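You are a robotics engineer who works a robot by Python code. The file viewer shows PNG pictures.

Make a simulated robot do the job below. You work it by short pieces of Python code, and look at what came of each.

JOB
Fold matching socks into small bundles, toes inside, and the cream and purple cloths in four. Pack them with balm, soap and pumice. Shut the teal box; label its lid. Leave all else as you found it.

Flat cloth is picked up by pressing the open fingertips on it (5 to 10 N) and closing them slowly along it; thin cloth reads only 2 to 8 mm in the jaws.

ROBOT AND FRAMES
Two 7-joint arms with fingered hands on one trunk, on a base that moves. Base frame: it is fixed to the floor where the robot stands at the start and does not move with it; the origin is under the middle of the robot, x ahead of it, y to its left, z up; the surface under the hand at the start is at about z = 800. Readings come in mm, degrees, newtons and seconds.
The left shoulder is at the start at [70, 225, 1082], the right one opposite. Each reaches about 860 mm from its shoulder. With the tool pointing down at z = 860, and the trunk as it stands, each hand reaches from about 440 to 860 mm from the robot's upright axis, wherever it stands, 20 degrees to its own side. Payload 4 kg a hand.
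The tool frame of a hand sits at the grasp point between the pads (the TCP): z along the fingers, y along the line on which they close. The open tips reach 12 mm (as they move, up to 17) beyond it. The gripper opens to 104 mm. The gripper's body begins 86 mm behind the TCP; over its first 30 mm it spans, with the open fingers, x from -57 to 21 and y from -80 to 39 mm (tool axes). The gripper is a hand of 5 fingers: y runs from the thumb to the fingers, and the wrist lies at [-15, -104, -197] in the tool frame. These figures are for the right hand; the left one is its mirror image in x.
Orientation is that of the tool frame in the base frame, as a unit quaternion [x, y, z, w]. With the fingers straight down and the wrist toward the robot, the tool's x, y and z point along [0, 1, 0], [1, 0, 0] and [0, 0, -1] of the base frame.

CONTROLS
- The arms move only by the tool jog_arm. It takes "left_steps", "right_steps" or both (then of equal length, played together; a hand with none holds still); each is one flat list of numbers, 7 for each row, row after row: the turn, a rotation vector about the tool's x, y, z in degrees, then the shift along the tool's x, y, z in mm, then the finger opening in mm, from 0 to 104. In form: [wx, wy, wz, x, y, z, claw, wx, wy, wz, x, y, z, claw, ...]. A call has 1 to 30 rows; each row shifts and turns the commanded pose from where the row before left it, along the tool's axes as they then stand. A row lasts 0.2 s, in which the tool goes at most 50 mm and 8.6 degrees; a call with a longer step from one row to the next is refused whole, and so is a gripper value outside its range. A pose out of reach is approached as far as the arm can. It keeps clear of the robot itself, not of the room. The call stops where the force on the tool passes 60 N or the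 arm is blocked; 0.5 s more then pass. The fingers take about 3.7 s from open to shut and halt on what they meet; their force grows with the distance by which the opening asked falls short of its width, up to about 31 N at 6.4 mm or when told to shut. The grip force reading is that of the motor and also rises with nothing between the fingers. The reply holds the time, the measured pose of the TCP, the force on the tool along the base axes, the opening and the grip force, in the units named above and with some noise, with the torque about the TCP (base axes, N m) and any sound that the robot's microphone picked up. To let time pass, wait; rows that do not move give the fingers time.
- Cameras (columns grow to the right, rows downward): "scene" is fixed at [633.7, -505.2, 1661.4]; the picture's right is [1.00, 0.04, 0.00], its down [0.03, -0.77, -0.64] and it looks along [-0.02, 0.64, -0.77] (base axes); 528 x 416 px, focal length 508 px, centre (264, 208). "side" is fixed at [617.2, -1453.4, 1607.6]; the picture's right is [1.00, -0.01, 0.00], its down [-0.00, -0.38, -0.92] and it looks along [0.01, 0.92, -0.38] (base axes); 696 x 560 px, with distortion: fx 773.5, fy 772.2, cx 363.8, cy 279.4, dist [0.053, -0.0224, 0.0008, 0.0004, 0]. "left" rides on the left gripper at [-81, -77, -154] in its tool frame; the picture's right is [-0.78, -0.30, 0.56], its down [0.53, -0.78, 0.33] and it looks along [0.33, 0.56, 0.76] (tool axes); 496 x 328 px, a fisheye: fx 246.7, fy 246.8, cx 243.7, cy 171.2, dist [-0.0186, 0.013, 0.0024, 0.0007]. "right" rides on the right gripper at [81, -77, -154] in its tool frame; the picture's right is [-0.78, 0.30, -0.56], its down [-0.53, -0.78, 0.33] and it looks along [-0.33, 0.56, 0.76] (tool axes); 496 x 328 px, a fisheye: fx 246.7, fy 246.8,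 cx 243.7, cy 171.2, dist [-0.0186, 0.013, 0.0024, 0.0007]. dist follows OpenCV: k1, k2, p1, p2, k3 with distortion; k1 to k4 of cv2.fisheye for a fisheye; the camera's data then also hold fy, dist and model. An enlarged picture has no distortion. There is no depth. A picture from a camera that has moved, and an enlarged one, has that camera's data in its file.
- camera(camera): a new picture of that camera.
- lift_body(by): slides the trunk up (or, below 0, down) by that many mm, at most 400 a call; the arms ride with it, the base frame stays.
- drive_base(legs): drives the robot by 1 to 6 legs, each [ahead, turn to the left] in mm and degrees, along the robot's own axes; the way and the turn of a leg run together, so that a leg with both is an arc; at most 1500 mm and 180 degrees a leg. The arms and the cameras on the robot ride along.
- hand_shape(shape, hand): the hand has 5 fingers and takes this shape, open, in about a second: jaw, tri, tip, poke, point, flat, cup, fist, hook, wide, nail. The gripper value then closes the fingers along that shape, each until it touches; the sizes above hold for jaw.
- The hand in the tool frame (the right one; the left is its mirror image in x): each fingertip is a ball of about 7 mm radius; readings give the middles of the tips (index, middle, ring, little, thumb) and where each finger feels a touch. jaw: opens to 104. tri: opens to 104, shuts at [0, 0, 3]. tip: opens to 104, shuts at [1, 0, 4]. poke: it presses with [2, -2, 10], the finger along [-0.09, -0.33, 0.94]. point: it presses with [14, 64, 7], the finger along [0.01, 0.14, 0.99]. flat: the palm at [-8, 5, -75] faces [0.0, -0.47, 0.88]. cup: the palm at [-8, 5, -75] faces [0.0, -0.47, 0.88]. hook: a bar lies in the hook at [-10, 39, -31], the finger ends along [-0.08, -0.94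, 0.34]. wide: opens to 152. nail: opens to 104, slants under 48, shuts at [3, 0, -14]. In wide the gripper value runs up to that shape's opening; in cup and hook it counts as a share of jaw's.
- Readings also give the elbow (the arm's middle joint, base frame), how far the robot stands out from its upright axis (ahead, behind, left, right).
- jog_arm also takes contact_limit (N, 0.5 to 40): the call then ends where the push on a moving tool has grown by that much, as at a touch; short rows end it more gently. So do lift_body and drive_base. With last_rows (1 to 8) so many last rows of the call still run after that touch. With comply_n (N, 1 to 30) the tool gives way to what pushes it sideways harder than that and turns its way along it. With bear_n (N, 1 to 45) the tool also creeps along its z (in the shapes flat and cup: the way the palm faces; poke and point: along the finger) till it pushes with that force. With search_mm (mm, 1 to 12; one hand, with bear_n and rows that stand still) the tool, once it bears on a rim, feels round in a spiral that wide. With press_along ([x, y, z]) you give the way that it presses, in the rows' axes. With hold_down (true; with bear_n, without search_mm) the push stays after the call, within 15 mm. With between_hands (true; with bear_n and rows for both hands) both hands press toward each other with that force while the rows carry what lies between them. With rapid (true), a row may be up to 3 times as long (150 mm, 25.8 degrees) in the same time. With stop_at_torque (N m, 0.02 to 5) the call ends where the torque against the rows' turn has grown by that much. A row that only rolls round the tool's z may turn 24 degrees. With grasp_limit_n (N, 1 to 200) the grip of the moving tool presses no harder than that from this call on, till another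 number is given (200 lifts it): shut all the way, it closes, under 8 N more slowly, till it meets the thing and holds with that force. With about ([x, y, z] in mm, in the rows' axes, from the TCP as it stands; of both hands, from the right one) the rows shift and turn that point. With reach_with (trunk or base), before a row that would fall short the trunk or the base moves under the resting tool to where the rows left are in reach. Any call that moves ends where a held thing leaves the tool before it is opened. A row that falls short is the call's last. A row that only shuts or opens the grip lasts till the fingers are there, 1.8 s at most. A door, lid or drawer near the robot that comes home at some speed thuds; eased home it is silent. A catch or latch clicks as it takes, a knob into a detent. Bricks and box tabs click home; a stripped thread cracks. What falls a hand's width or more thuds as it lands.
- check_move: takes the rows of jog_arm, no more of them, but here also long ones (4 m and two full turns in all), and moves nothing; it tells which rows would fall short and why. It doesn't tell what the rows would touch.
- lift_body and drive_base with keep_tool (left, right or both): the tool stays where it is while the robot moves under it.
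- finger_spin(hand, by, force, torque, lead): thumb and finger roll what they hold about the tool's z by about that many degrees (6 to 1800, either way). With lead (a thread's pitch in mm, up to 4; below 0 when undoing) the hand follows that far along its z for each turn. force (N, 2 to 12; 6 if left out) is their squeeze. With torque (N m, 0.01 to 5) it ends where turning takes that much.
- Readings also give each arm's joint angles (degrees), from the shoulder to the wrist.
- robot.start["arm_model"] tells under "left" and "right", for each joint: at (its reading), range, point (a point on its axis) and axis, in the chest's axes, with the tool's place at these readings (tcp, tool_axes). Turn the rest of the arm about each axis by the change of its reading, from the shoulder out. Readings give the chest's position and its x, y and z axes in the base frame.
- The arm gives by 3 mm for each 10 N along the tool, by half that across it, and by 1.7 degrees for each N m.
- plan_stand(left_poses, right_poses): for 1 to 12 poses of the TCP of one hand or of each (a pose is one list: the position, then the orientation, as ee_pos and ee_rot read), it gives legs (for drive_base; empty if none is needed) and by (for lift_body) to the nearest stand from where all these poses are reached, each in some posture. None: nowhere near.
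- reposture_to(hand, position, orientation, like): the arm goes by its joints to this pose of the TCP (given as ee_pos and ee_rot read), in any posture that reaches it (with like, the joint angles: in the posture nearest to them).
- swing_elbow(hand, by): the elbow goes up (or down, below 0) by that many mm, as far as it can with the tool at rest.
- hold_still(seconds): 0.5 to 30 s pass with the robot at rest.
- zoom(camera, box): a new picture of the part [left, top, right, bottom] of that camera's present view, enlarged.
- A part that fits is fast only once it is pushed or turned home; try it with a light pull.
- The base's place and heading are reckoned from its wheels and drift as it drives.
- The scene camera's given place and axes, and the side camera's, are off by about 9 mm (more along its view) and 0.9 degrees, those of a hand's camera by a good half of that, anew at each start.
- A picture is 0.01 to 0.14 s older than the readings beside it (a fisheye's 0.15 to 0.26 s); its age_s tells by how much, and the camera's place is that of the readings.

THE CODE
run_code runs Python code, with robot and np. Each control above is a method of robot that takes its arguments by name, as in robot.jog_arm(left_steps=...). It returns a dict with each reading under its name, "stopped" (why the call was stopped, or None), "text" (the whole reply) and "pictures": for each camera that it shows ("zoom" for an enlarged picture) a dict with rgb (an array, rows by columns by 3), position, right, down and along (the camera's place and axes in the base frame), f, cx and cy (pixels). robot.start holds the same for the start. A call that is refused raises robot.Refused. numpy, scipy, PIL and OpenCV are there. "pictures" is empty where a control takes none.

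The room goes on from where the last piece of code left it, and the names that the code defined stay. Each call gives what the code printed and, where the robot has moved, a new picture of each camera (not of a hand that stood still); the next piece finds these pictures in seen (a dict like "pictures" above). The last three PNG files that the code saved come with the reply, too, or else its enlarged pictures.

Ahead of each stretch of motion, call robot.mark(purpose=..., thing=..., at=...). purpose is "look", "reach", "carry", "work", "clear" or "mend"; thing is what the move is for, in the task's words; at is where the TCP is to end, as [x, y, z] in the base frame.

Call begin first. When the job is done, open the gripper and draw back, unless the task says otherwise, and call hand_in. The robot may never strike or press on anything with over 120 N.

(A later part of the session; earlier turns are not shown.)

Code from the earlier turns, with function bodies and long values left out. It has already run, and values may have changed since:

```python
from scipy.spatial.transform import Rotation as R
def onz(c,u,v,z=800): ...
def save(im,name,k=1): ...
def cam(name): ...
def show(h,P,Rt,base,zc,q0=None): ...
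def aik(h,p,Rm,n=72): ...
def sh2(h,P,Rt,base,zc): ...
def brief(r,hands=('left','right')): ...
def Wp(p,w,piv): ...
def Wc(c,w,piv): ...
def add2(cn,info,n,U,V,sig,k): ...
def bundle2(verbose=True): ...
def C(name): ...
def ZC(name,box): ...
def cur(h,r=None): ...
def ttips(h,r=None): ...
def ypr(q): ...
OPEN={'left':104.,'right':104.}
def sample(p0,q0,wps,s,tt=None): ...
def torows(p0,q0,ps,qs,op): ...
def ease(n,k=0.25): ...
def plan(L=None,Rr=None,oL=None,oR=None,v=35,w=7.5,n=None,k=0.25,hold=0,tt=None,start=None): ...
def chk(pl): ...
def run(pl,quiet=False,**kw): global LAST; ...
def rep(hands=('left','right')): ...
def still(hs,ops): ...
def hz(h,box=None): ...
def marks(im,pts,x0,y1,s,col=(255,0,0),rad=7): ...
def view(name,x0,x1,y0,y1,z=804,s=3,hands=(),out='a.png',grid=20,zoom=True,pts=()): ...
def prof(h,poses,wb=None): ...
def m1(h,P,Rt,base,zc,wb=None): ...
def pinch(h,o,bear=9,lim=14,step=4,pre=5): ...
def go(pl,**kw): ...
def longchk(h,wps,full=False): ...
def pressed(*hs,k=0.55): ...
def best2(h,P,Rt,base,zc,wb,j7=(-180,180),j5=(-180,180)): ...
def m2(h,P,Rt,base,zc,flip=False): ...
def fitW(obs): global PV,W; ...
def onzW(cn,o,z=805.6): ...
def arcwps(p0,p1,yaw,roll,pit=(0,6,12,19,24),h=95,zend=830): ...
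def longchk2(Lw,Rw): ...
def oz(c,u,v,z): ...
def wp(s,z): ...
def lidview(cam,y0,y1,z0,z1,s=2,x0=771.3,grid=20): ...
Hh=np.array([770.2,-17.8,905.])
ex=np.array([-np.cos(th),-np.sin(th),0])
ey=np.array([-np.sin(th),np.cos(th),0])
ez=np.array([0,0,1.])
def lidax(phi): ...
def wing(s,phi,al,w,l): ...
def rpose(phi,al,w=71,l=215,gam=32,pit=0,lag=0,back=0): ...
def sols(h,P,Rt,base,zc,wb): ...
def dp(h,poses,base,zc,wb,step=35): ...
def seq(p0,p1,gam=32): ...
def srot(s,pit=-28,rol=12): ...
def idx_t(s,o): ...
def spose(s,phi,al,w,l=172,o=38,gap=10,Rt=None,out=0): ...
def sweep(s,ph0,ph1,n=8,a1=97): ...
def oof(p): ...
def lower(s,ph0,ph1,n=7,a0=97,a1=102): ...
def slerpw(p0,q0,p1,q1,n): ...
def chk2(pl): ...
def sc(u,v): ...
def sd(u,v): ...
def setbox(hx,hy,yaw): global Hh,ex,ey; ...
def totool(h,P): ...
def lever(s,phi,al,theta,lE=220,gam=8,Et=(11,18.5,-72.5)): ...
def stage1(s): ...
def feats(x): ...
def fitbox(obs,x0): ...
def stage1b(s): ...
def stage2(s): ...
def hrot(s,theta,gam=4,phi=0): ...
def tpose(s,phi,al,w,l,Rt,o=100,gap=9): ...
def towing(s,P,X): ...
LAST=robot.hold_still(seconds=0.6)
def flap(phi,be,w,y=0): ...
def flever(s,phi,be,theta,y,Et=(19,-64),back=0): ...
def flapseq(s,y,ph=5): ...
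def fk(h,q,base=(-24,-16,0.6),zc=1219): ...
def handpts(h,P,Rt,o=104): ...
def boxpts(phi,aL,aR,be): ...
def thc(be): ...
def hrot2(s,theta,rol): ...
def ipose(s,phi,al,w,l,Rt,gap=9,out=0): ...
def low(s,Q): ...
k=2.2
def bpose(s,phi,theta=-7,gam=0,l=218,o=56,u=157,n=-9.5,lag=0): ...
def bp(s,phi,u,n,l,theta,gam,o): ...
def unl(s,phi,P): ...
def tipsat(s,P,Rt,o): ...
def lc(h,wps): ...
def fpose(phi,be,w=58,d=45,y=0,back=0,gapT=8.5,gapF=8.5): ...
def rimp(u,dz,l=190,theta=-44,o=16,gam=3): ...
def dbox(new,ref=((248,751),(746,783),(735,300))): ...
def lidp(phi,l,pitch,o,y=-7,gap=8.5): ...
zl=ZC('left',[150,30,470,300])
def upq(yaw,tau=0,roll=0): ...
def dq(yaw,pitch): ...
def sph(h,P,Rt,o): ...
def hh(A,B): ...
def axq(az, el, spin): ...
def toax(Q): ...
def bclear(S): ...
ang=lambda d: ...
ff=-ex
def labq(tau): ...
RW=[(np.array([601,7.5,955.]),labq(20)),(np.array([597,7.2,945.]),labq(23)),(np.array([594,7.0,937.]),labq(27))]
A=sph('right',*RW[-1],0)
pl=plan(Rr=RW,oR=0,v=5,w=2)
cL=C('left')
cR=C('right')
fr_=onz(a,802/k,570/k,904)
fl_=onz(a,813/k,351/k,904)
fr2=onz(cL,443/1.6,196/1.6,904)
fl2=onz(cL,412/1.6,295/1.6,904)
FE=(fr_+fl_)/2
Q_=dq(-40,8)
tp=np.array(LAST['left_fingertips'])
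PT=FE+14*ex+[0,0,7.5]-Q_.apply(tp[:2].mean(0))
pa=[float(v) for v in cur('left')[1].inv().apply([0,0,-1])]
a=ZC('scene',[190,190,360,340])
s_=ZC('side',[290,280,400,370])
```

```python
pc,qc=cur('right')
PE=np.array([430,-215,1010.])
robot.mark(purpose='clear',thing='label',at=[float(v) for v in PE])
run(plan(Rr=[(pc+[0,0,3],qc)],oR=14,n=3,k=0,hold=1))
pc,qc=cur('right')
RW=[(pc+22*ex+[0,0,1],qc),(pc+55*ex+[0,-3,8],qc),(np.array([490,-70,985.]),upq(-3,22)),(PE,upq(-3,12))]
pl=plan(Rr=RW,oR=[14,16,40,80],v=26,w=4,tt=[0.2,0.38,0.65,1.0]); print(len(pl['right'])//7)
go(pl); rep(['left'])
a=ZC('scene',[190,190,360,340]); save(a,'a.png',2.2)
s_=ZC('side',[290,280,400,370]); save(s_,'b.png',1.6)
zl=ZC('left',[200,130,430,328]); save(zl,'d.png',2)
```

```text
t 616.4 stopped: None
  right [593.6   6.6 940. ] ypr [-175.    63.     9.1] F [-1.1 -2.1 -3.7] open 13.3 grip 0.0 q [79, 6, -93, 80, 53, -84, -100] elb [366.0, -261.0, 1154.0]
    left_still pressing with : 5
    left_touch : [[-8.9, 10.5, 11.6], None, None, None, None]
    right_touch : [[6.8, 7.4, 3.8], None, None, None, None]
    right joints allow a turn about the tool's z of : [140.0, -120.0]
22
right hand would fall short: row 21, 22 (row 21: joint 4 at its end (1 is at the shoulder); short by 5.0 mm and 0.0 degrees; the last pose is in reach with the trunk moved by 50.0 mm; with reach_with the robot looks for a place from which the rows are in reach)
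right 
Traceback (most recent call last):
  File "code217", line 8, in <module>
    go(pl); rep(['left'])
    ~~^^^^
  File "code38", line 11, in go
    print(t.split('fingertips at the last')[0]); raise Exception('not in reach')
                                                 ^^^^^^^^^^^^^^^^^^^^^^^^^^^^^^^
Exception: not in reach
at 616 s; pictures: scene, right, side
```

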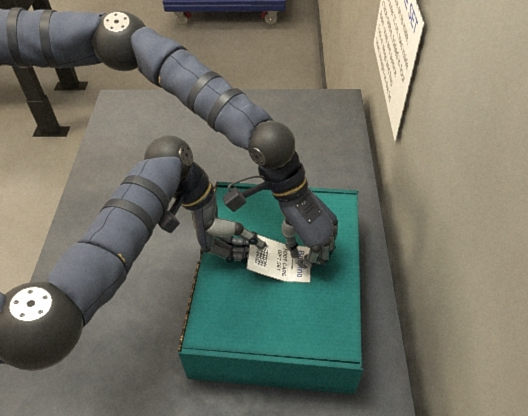

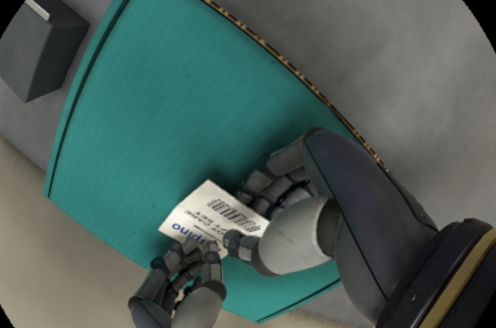

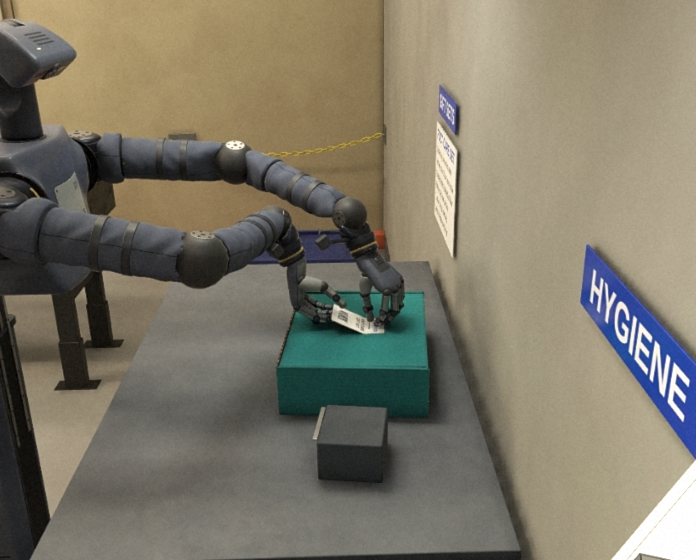

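```python
pc,qc=cur('right')
PE=np.array([475,-235,985.])
robot.mark(purpose='clear',thing='label',at=[float(v) for v in PE])
RW=[(pc+22*ex+[0,0,0],qc),(pc+55*ex+[0,-3,6],qc),(np.array([503,-75,970.]),upq(-3,22)),(PE,upq(-3,12))]
pl=plan(Rr=RW,oR=[14,16,40,80],v=26,w=4,tt=[0.2,0.38,0.65,1.0]); print(len(pl['right'])//7)
go(pl); rep(['left'])
a=ZC('scene',[190,190,360,340]); save(a,'a.png',2.2)
s_=ZC('side',[290,280,400,370]); save(s_,'b.png',1.6)
zl=ZC('left',[200,130,430,328]); save(zl,'d.png',2)
```

```text
22
t 621.3 stopped: None
  right [ 474.2 -235.2  985.4] ypr [176.2  77.4  -0.8] F [-2.8  0.2 -5.2] open 81.4 grip 0.0 q [78, 58, -97, 136, 32, -80, -90] elb [228.0, -519.0, 1176.0]
    left_still pressing with : 5
    left_touch : [[-7.8, 11.6, 12.4], None, None, None, None]
    right joints allow a turn about the tool's z of : [70.0, -80.0]
t 621.3 stopped: None
  left [669.2   6.1 916.1] ypr [-40.2   7.8   0.2] F [0.7 1.9 3.9] open 8.3 grip 0.0 q [87, 8, -106, 47, 100, -47, -2] elb [368.0, 229.0, 1197.0]
    left_still pressing with : 5
    left_touch : [[-7.8, 11.6, 12.4], None, None, None, None]
    right joints allow a turn about the tool's z of : [70.0, -80.0]
at 621 s; pictures: scene, right, side, a.png, b.png, d.png
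```

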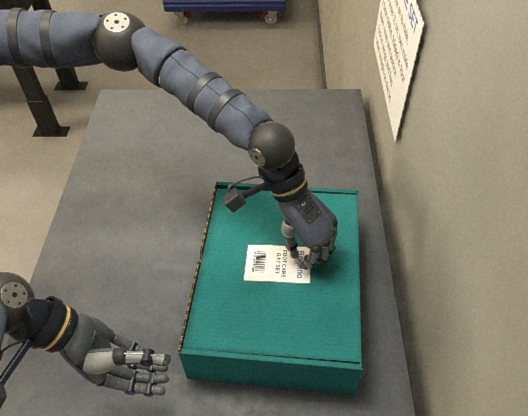

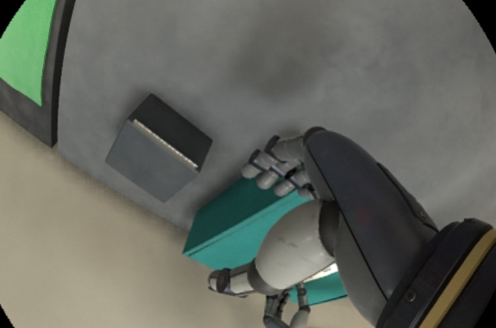

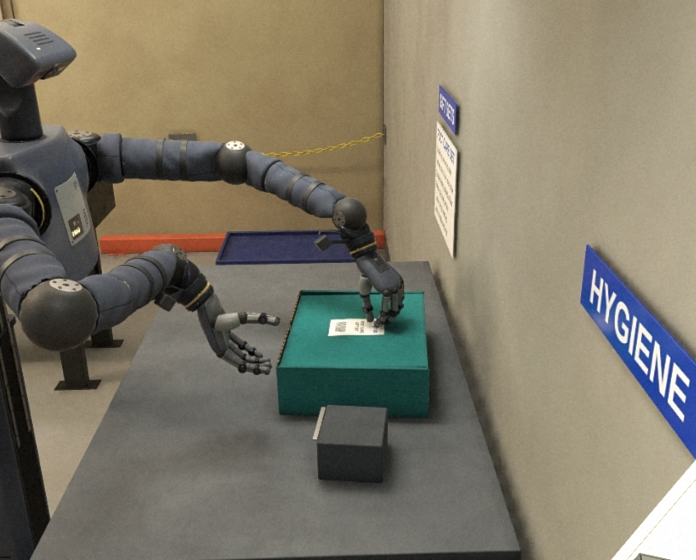

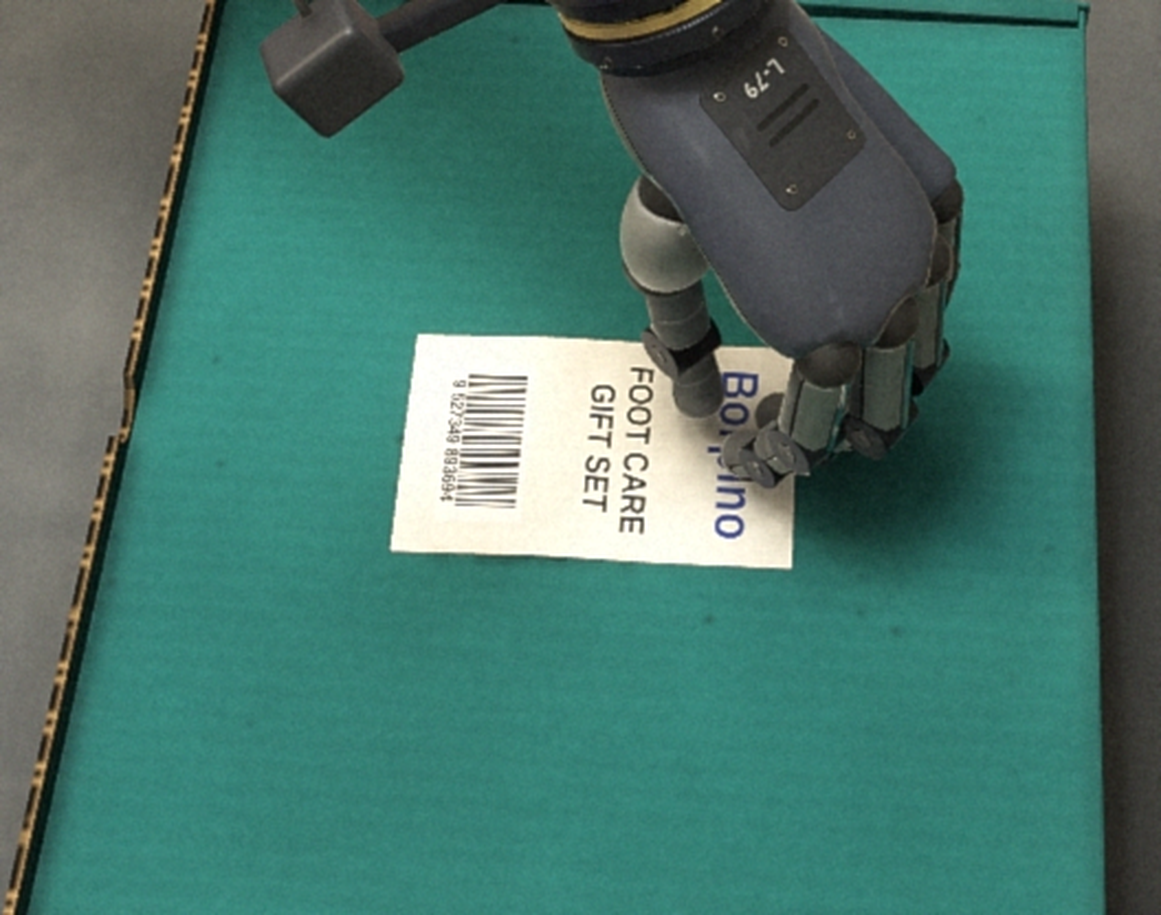

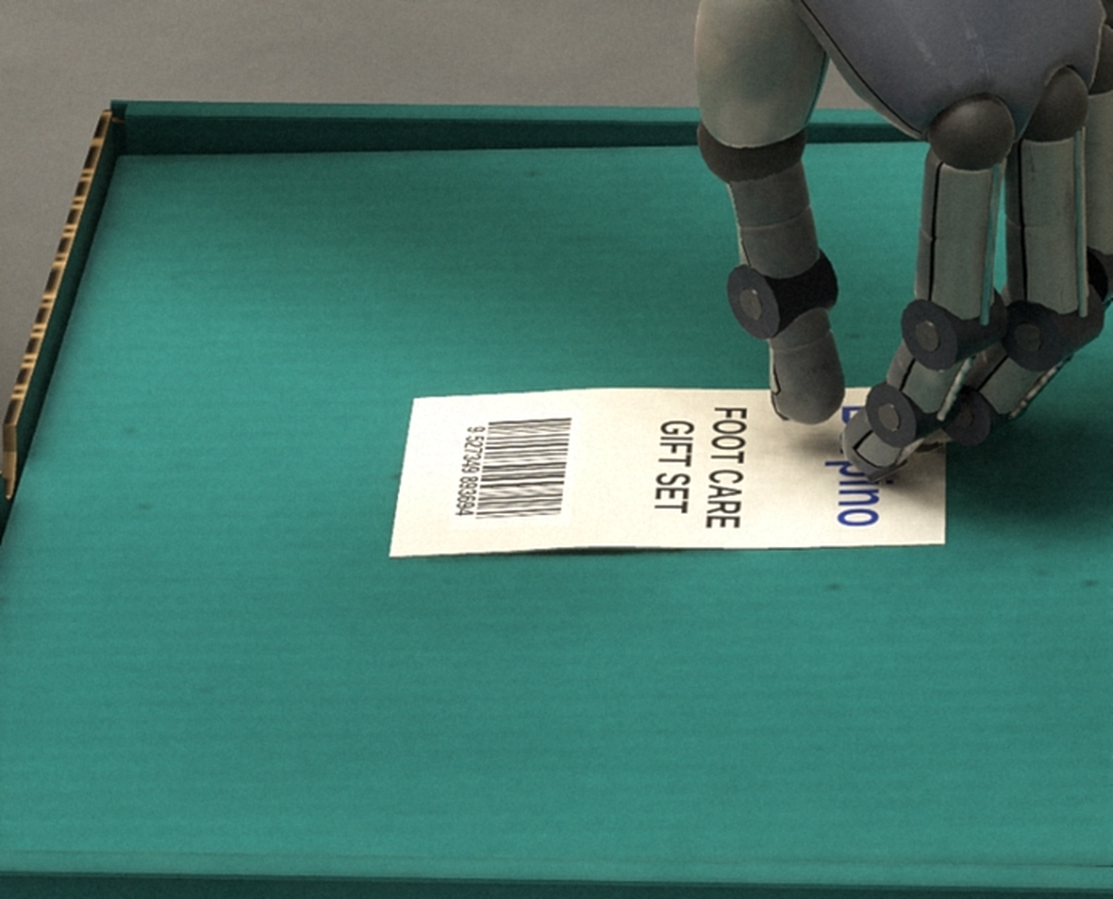

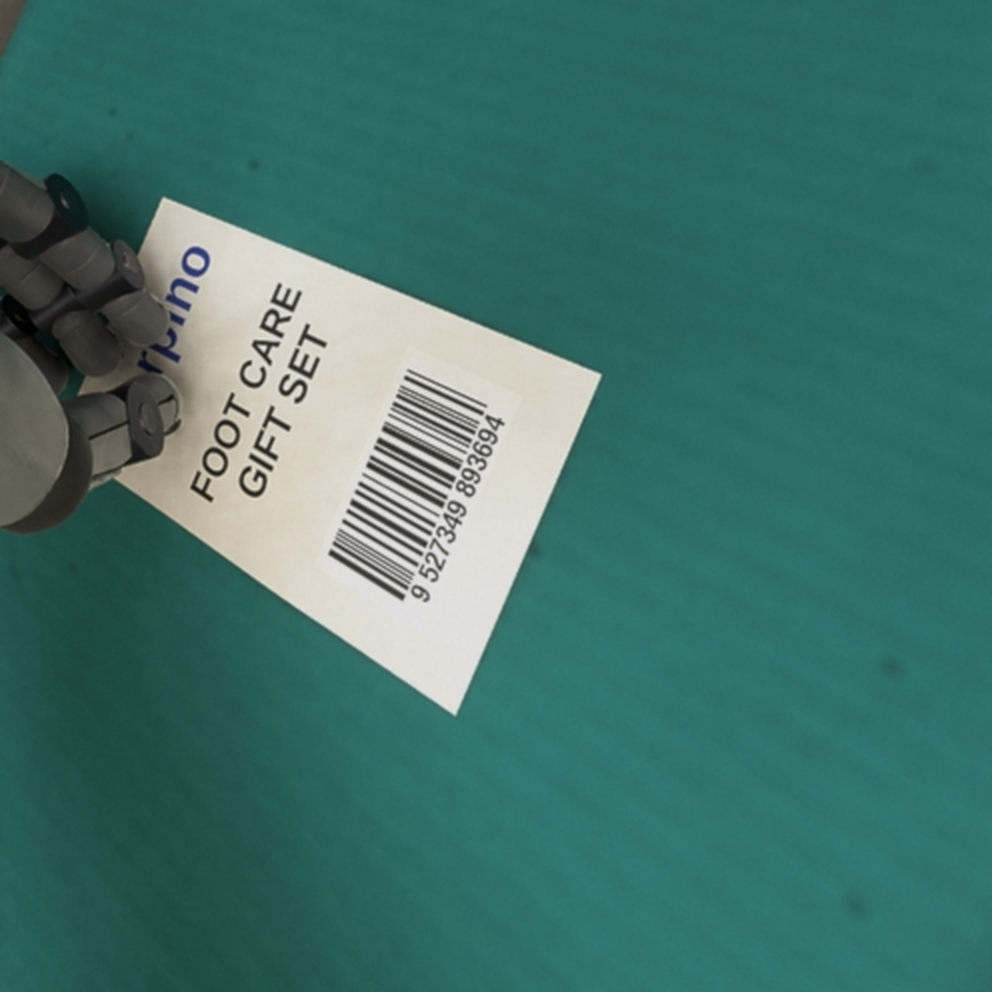

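```python
Lq=[onz(a,u/k,v/k,z) for u,v,z in ((391,550,899),(417,335,899),(792,569,902.5))]; print(unl(1,90,Lq).tolist(),ang(Lq[2]-Lq[0]),ang(Lq[1]-Lq[0])-90)
def sweep(pts,N=6,v=9):
    pc,qc=cur('left'); c0=pc+qc.apply([-7,11,12.4]); l0=(c0-Hh)@ex; y0=(c0-Hh)@ey; P_=[]; a_=np.array([l0,y0])
    for b_ in pts:
        b_=np.array(b_,float); m=max(2,int(np.ceil(np.linalg.norm(b_-a_)/v))); P_+=[a_+(b_-a_)*t for t in np.arange(1,m+1)/m]; a_=b_
    ps=np.array([pc+(l-l0)*(ex-0.033*ez)+(y-y0)*ey for l,y in P_]); print('from',round(l0),round(y0),'rows',len(ps))
    return {'left':torows(pc,qc,ps,[qc]*len(ps),[OPEN['left']]*len(ps))},[float(v) for v in qc.inv().apply([0,0,-1])],ps[-1]
pl,pa,pe=sweep([(191,-9)])
robot.mark(purpose='work',thing='label, smoothed down',at=[float(v) for v in pe])
go(pl,bear_n=6,press_along=pa)
print(unl(1,90,ttips('left')).tolist())
a=ZC('scene',[130,130,430,416]); save(a,'a.png',2.2)
s_=ZC('side',[280,280,400,375]); save(s_,'b.png',1.6)
```

```text
[[-38.0, 6.0, 200.0], [38.0, 6.0, 201.0], [-36.0, 3.0, 85.0]] -2.8 -2.5
from 103 -7 rows 10
t 623.8 stopped: None
  left [582.7   9.6 913.3] ypr [-40.1   7.5   0.2] F [2.2 0.3 6.2] open 7.6 grip 0.0 q [93, 20, -112, 79, 84, -42, 25] elb [356.0, 297.0, 1227.0]
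    left_touch : [[-8.3, 11.2, 11.9], None, None, None, None]
    left joints allow a turn about the tool's z of : [70.0, -120.0]
[[-8.0, -3.0, 189.0], [5.0, -3.0, 179.0], [17.0, -7.0, 167.0], [28.0, -18.0, 156.0], [9.0, -7.0, 201.0]]
at 624 s; pictures: scene, left, side, a.png, b.png
```

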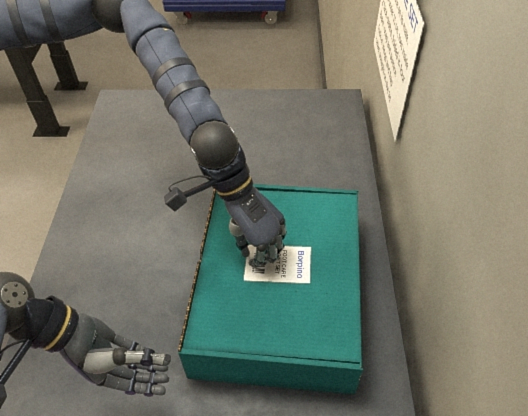

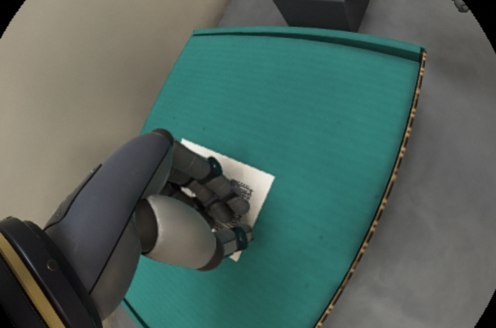

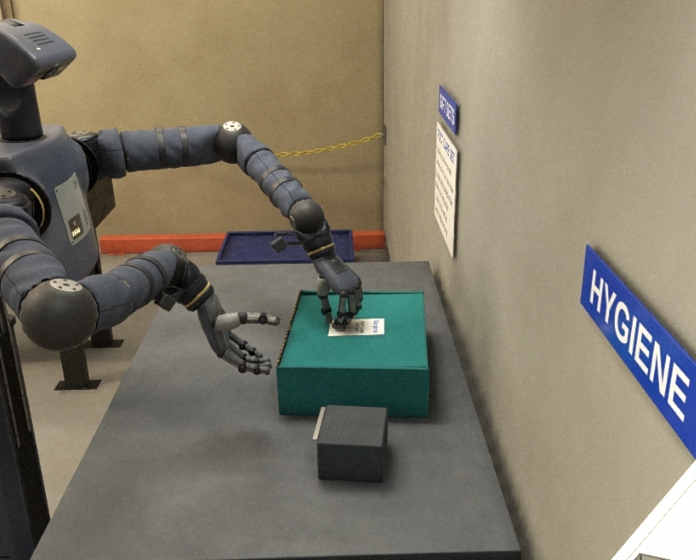

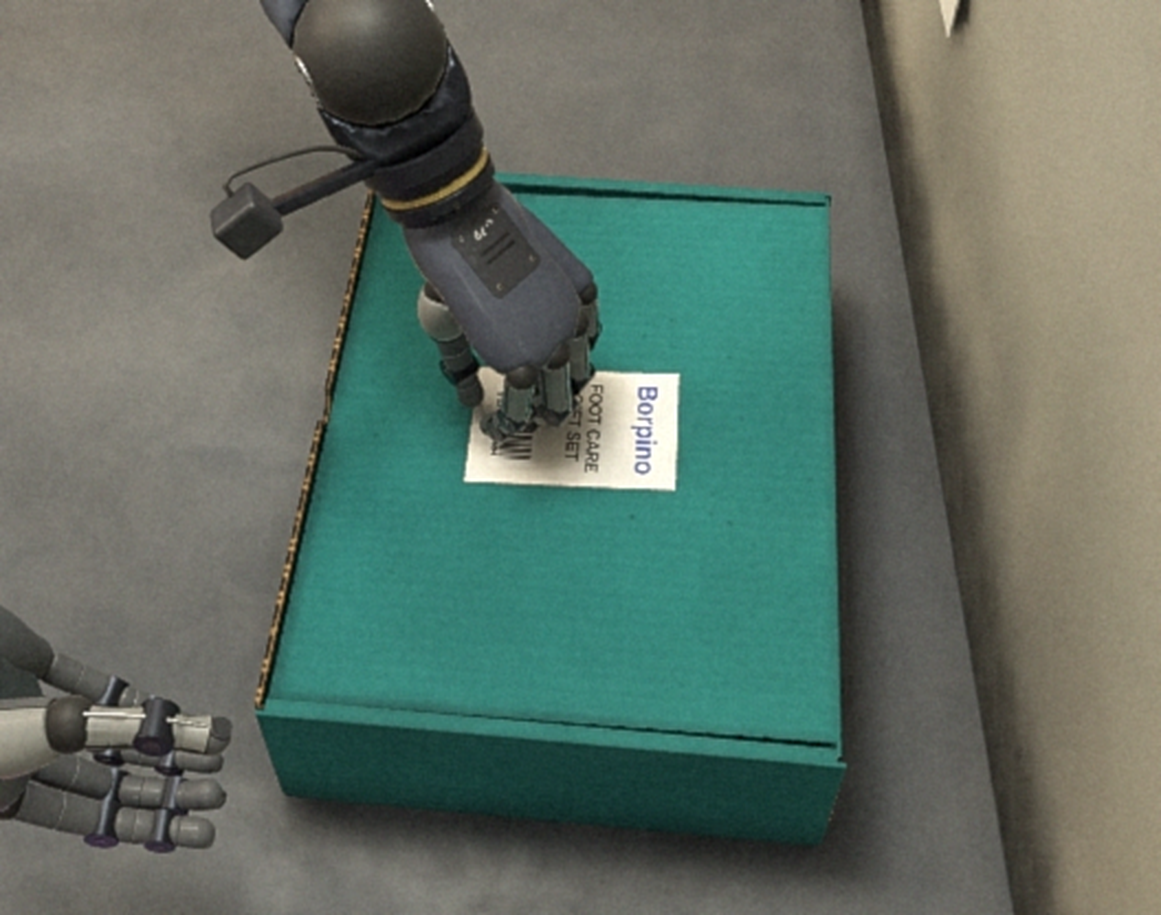

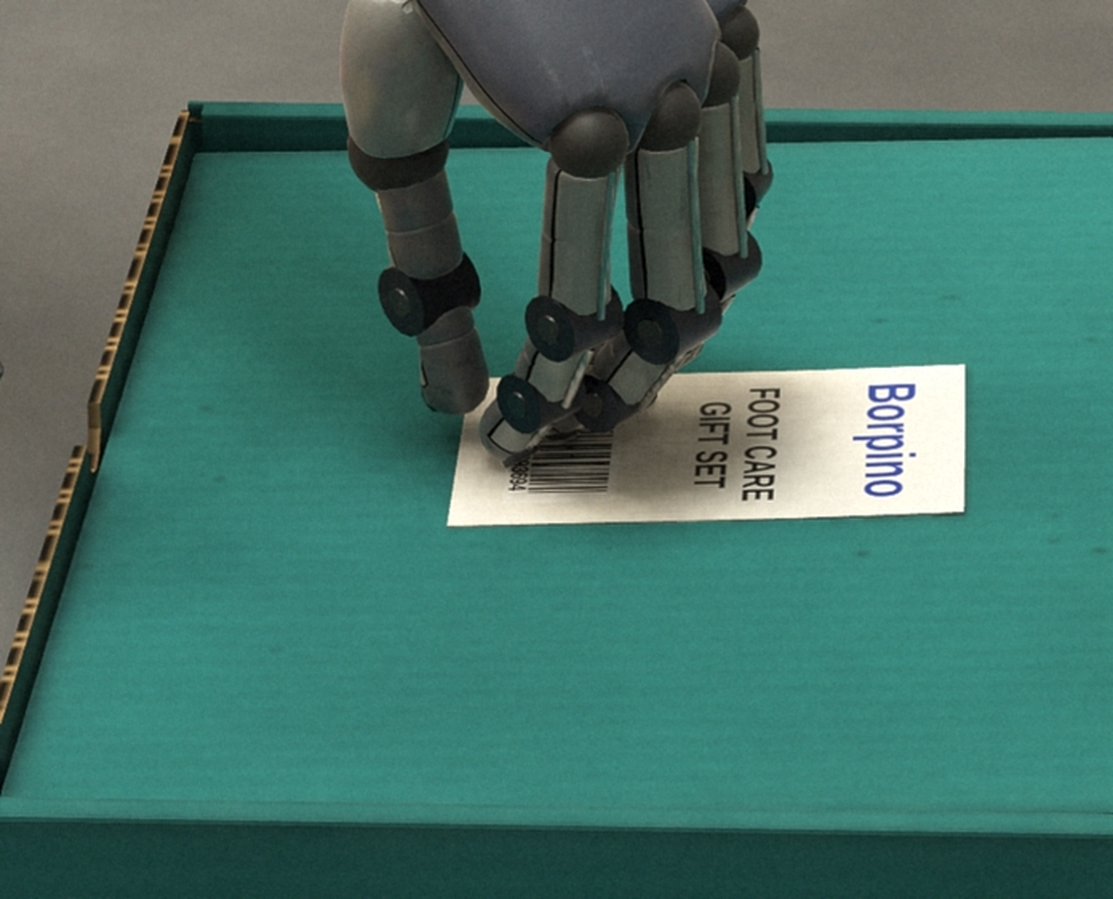

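```python
pl,pa,pe=sweep([(193,-28),(92,-28),(92,10),(193,10),(193,29),(92,29)],v=10.2)
robot.mark(purpose='work',thing='label, smoothed down',at=[float(v) for v in pe])
go(pl,bear_n=6,press_along=pa)
print(unl(1,90,ttips('left')).tolist())
a=ZC('scene',[130,130,430,416]); save(a,'a.png',2.2)
s_=ZC('side',[280,280,400,375]); save(s_,'b.png',1.6)
zl=ZC('left',[200,130,430,328]); save(zl,'d.png',2)
```

```text
from 189 -9 rows 38
t 632.4 stopped: None
  left [679.5  41.5 916.7] ypr [-40.3   7.6   0.1] F [-3.8  0.6  6.9] open 6.8 grip 0.1 q [83, 11, -96, 46, 94, -51, -8] elb [364.0, 249.0, 1178.0]
    left_touch : [[-6.4, 12.6, 11.9], None, None, None, None]
    left joints allow a turn about the tool's z of : [20.0, -80.0]
[[28.0, -7.0, 93.0], [43.0, -5.0, 82.0], [55.0, -10.0, 72.0], [66.0, -21.0, 61.0], [47.0, -10.0, 107.0]]
at 632 s; pictures: scene, left, side, a.png, b.png, d.png
```

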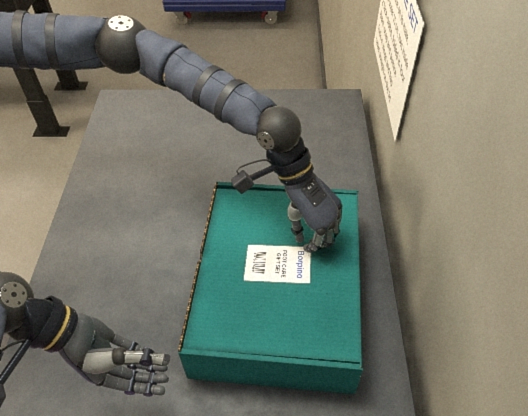

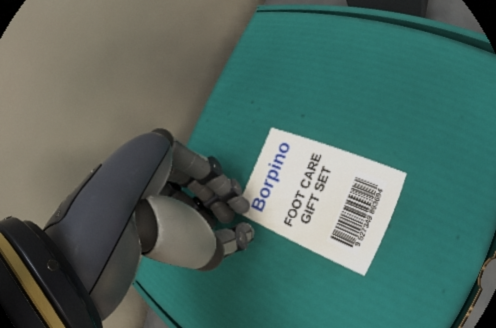

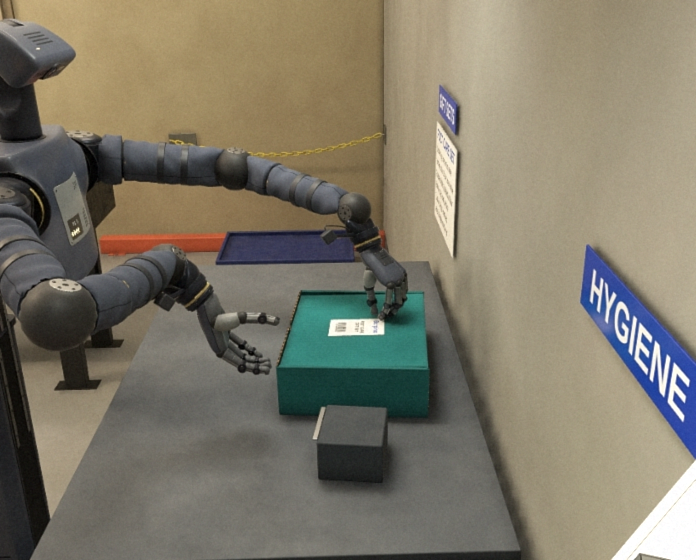

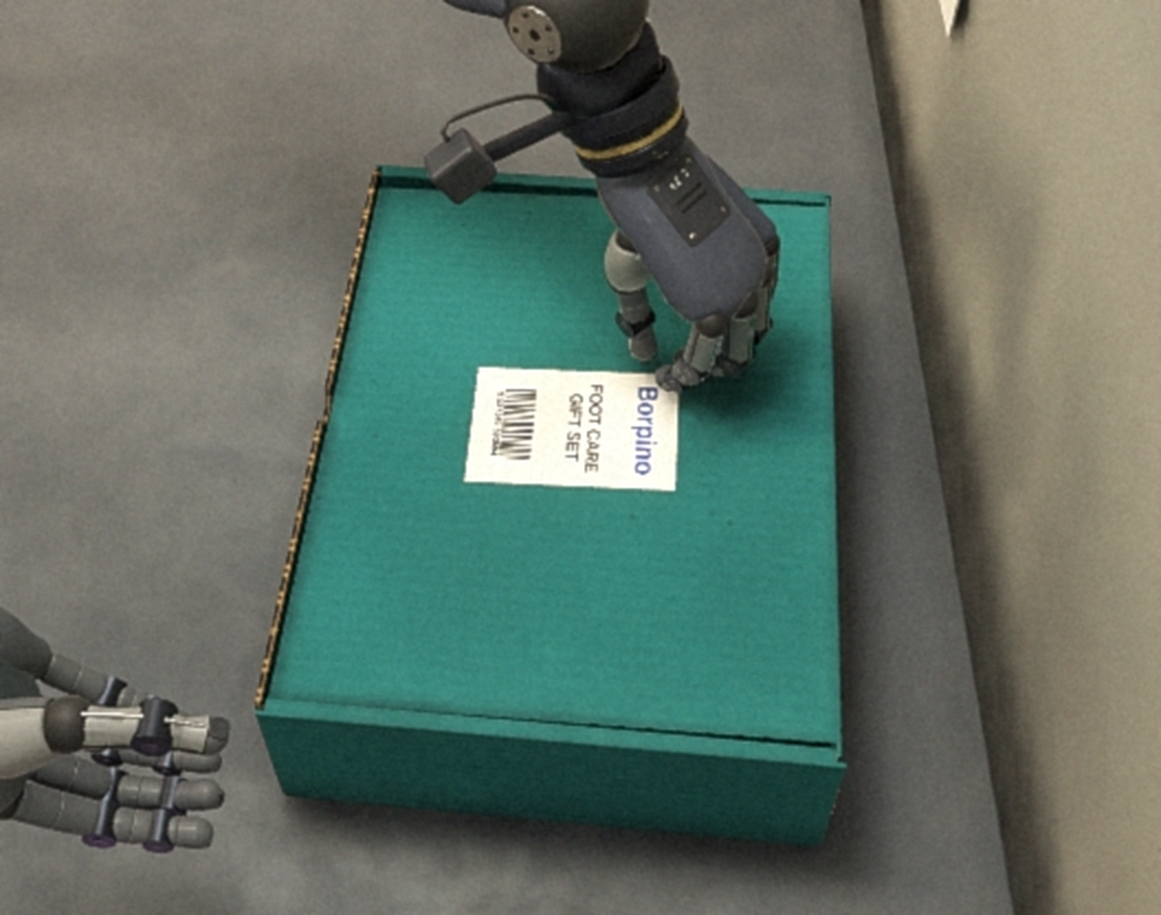

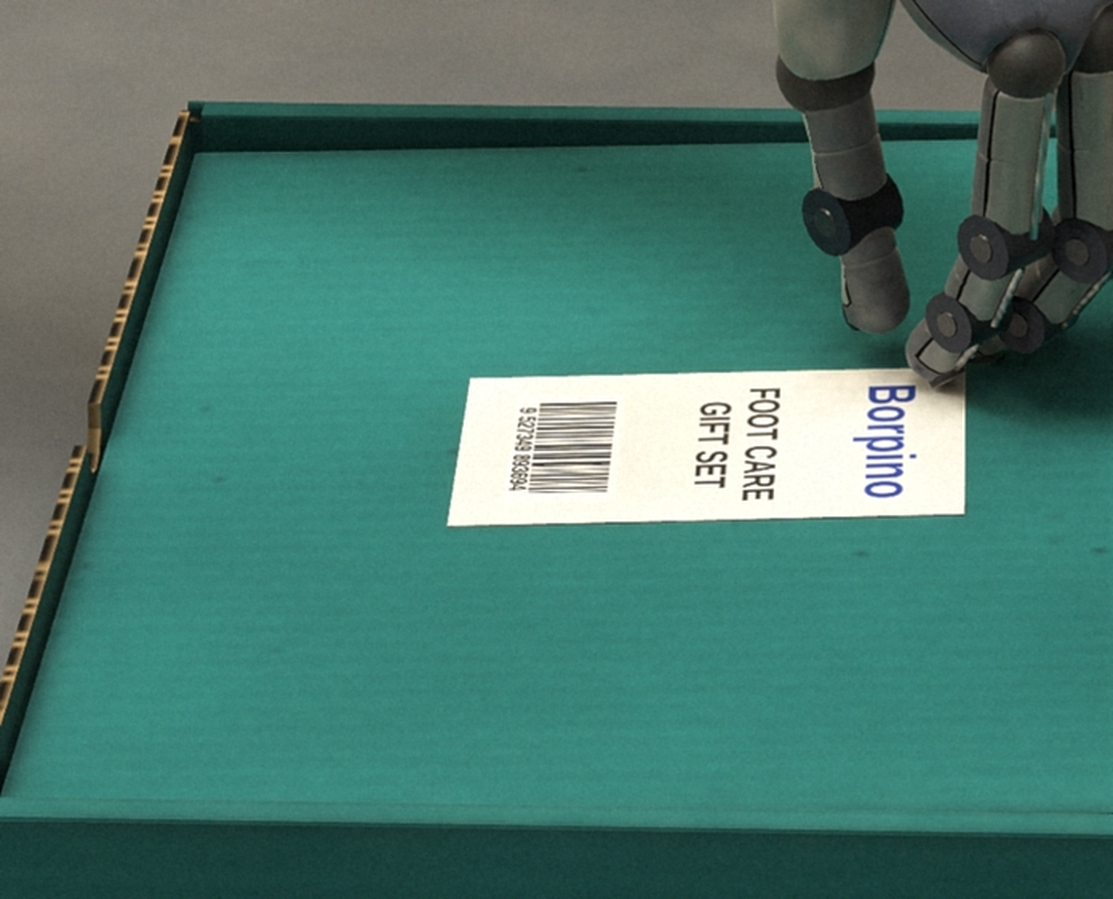

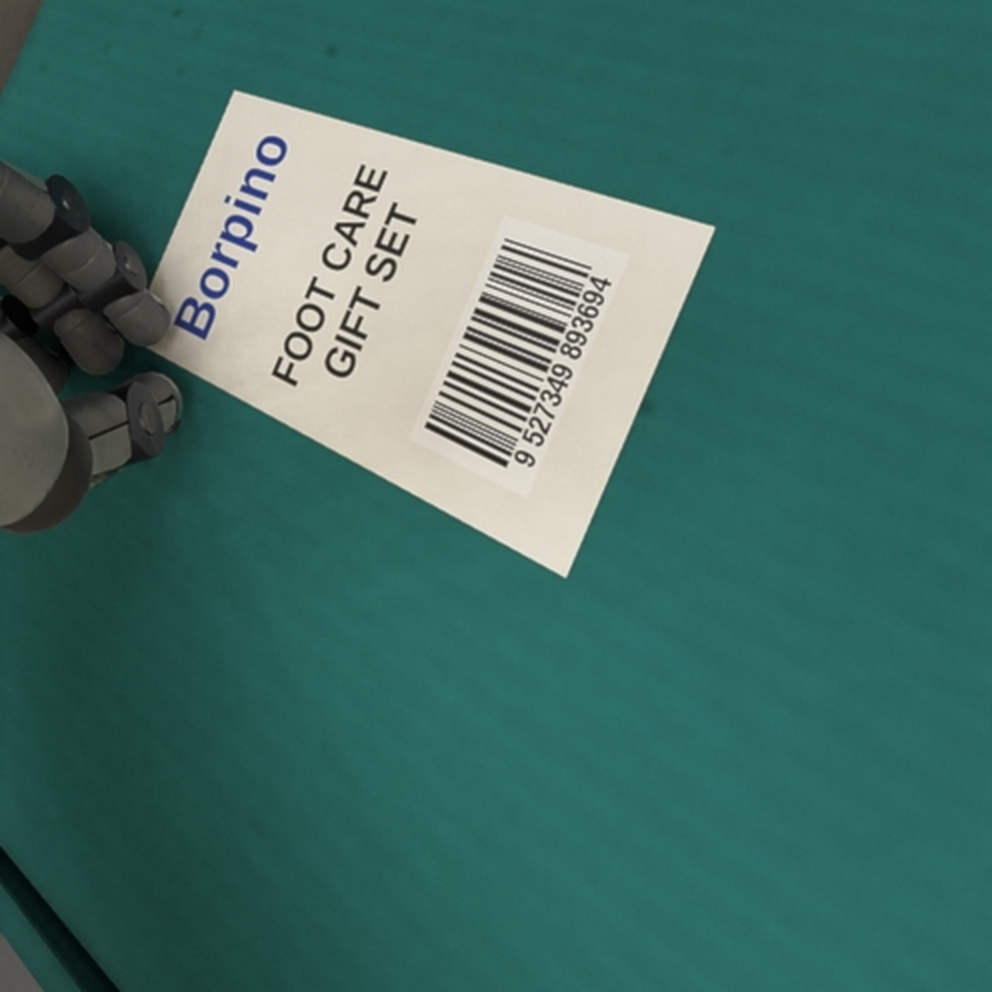

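```python
pc,qc=cur('left'); PE=np.array([490,245,1040.])
LW=[(pc+[-3,3,35],qc),(np.array([600,130,1010.]),dq(-30,0)),(PE,dq(-15,-8))]
robot.mark(purpose='clear',thing='teal box',at=[float(v) for v in PE])
pl=plan(L=LW,oL=[12,50,90],v=28,w=4,tt=[0.2,0.56,1.0]); print(len(pl['left'])//7)
go(pl)
a=ZC('scene',[130,130,430,416]); save(a,'a.png',2.2)
s_=ZC('side',[250,270,450,490]); save(s_,'b.png',1.6)
cL=C('left'); save(cL,'c.png',2)
```

```text
20
t 636.9 stopped: None
  left [ 490.4  245.2 1036.4] ypr [-14.8  -7.6  -0.1] F [-0.4  1.4  0.7] open 89.3 grip 0.0 q [100, 73, -101, 124, 61, -53, 47] elb [154.0, 511.0, 1233.0]
    left joints allow a turn about the tool's z of : [200.0, -130.0]
at 637 s; pictures: scene, left, side, a.png, b.png, c.png
```

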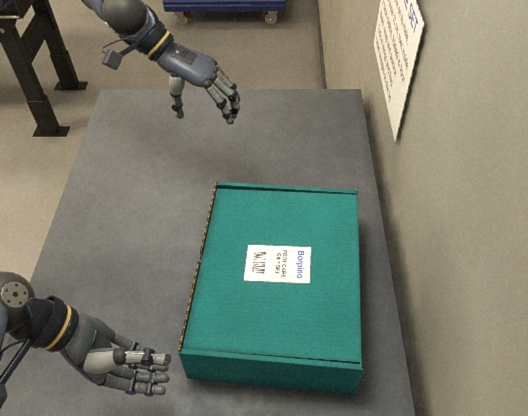

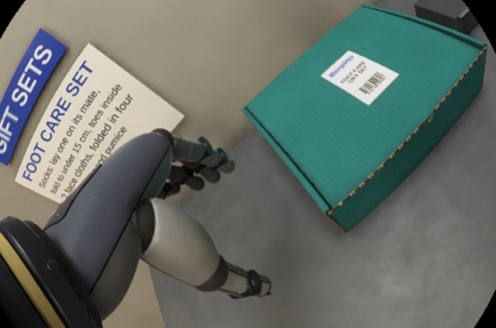

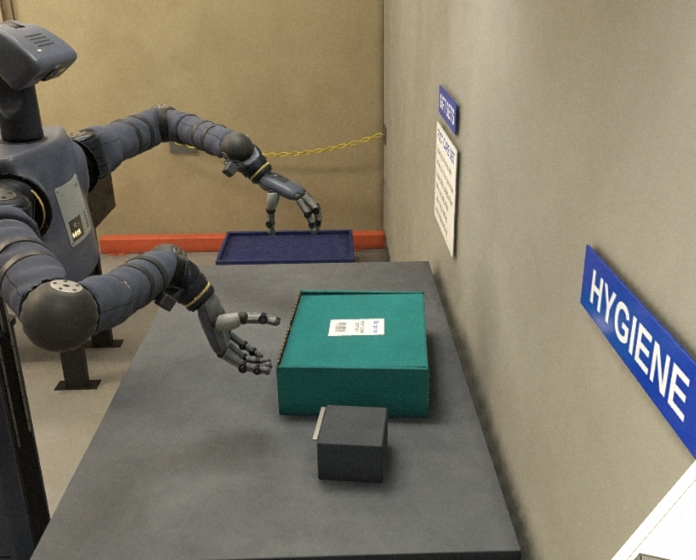

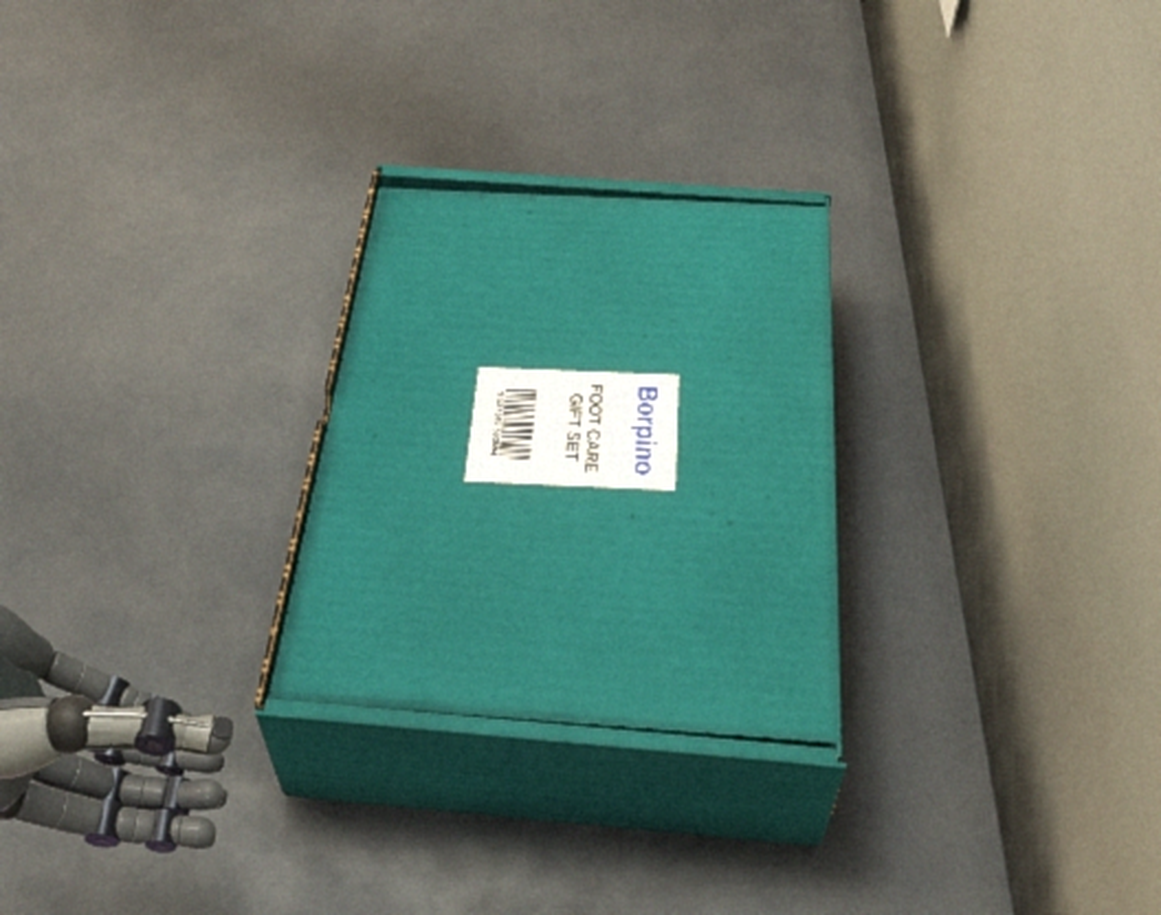

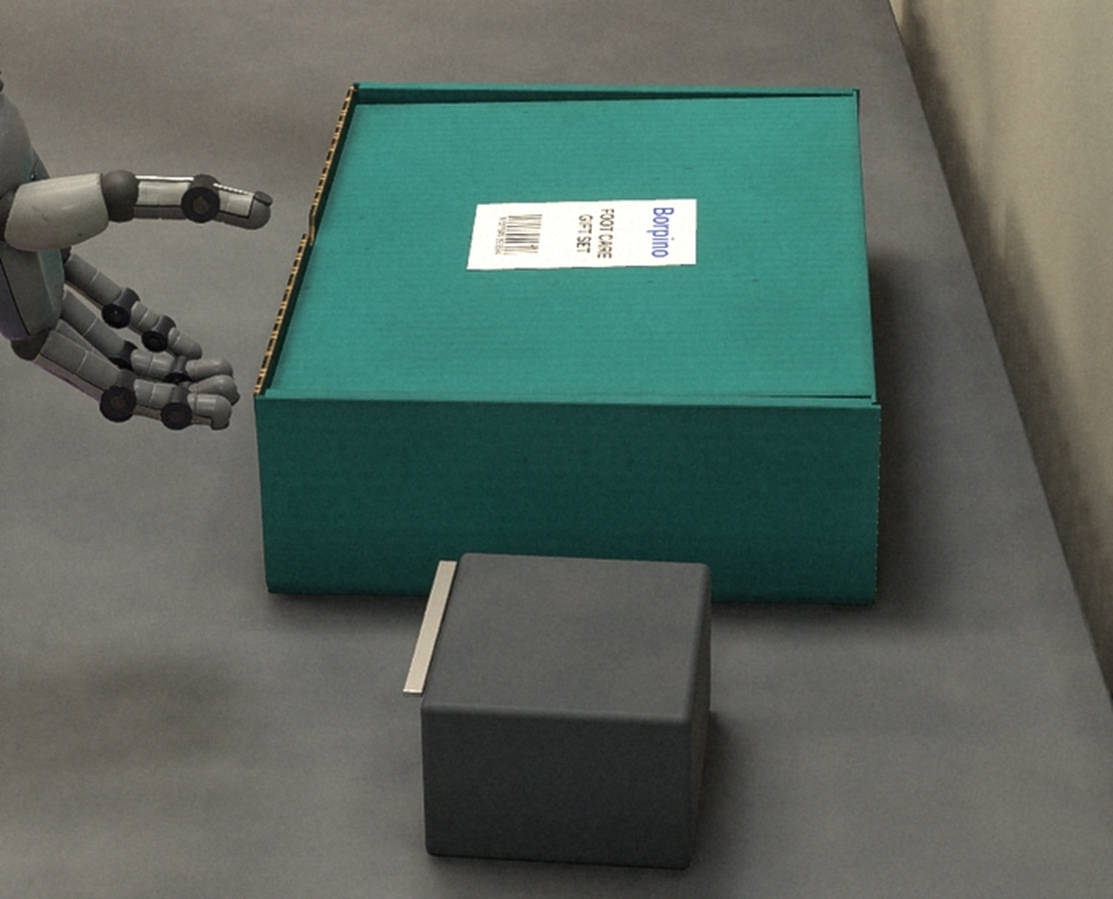

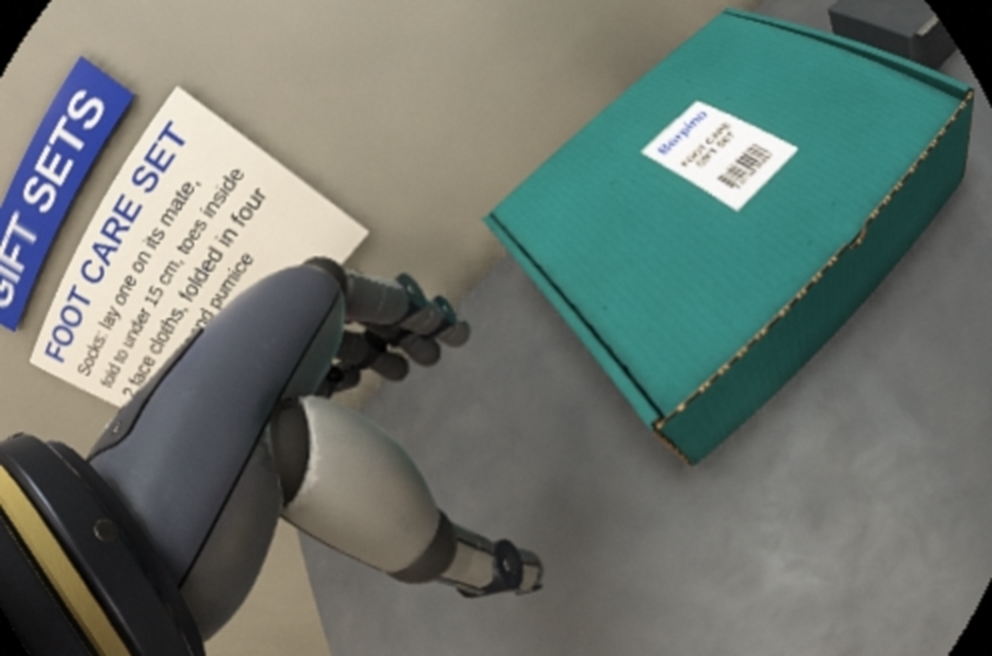

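```python
print('clear',bclear(sph('right',*cur('right'),81)),bclear(sph('left',*cur('left'),89)))
Lq=[onz(a,u/k,v/k,z) for u,v,z in ((464,482,899),(479,367,899),(675,491,902.5),(679,374,902.5))]
print(unl(1,90,Lq).tolist(),ang(Lq[2]-Lq[0]),ang(Lq[3]-Lq[1]),ang(Lq[1]-Lq[0])-90,ang(Lq[3]-Lq[2])-90)
c0=Hh+142*ex; print('box centre',c0.round(0),'start',(np.array([770.2,-17.8])-142*np.array([np.cos(np.radians(.9)),np.sin(np.radians(.9))])).round(0))
s0=robot.start['pictures']['side']['rgb']; s1=cam('side')['rgb']; save(np.hstack([s0,s1]),'b.png',1.1)
```

```text
clear (42, 91, 119) (130, 499, 218)
[[-39.0, 6.0, 200.0], [39.0, 6.0, 201.0], [-36.0, 3.0, 86.0], [42.0, 3.0, 87.0]] -2.5 -2.3 -3.0 -3.0
box centre [633.   5. 905.] start [628. -20.]
at 637 s; pictures: b.png
```

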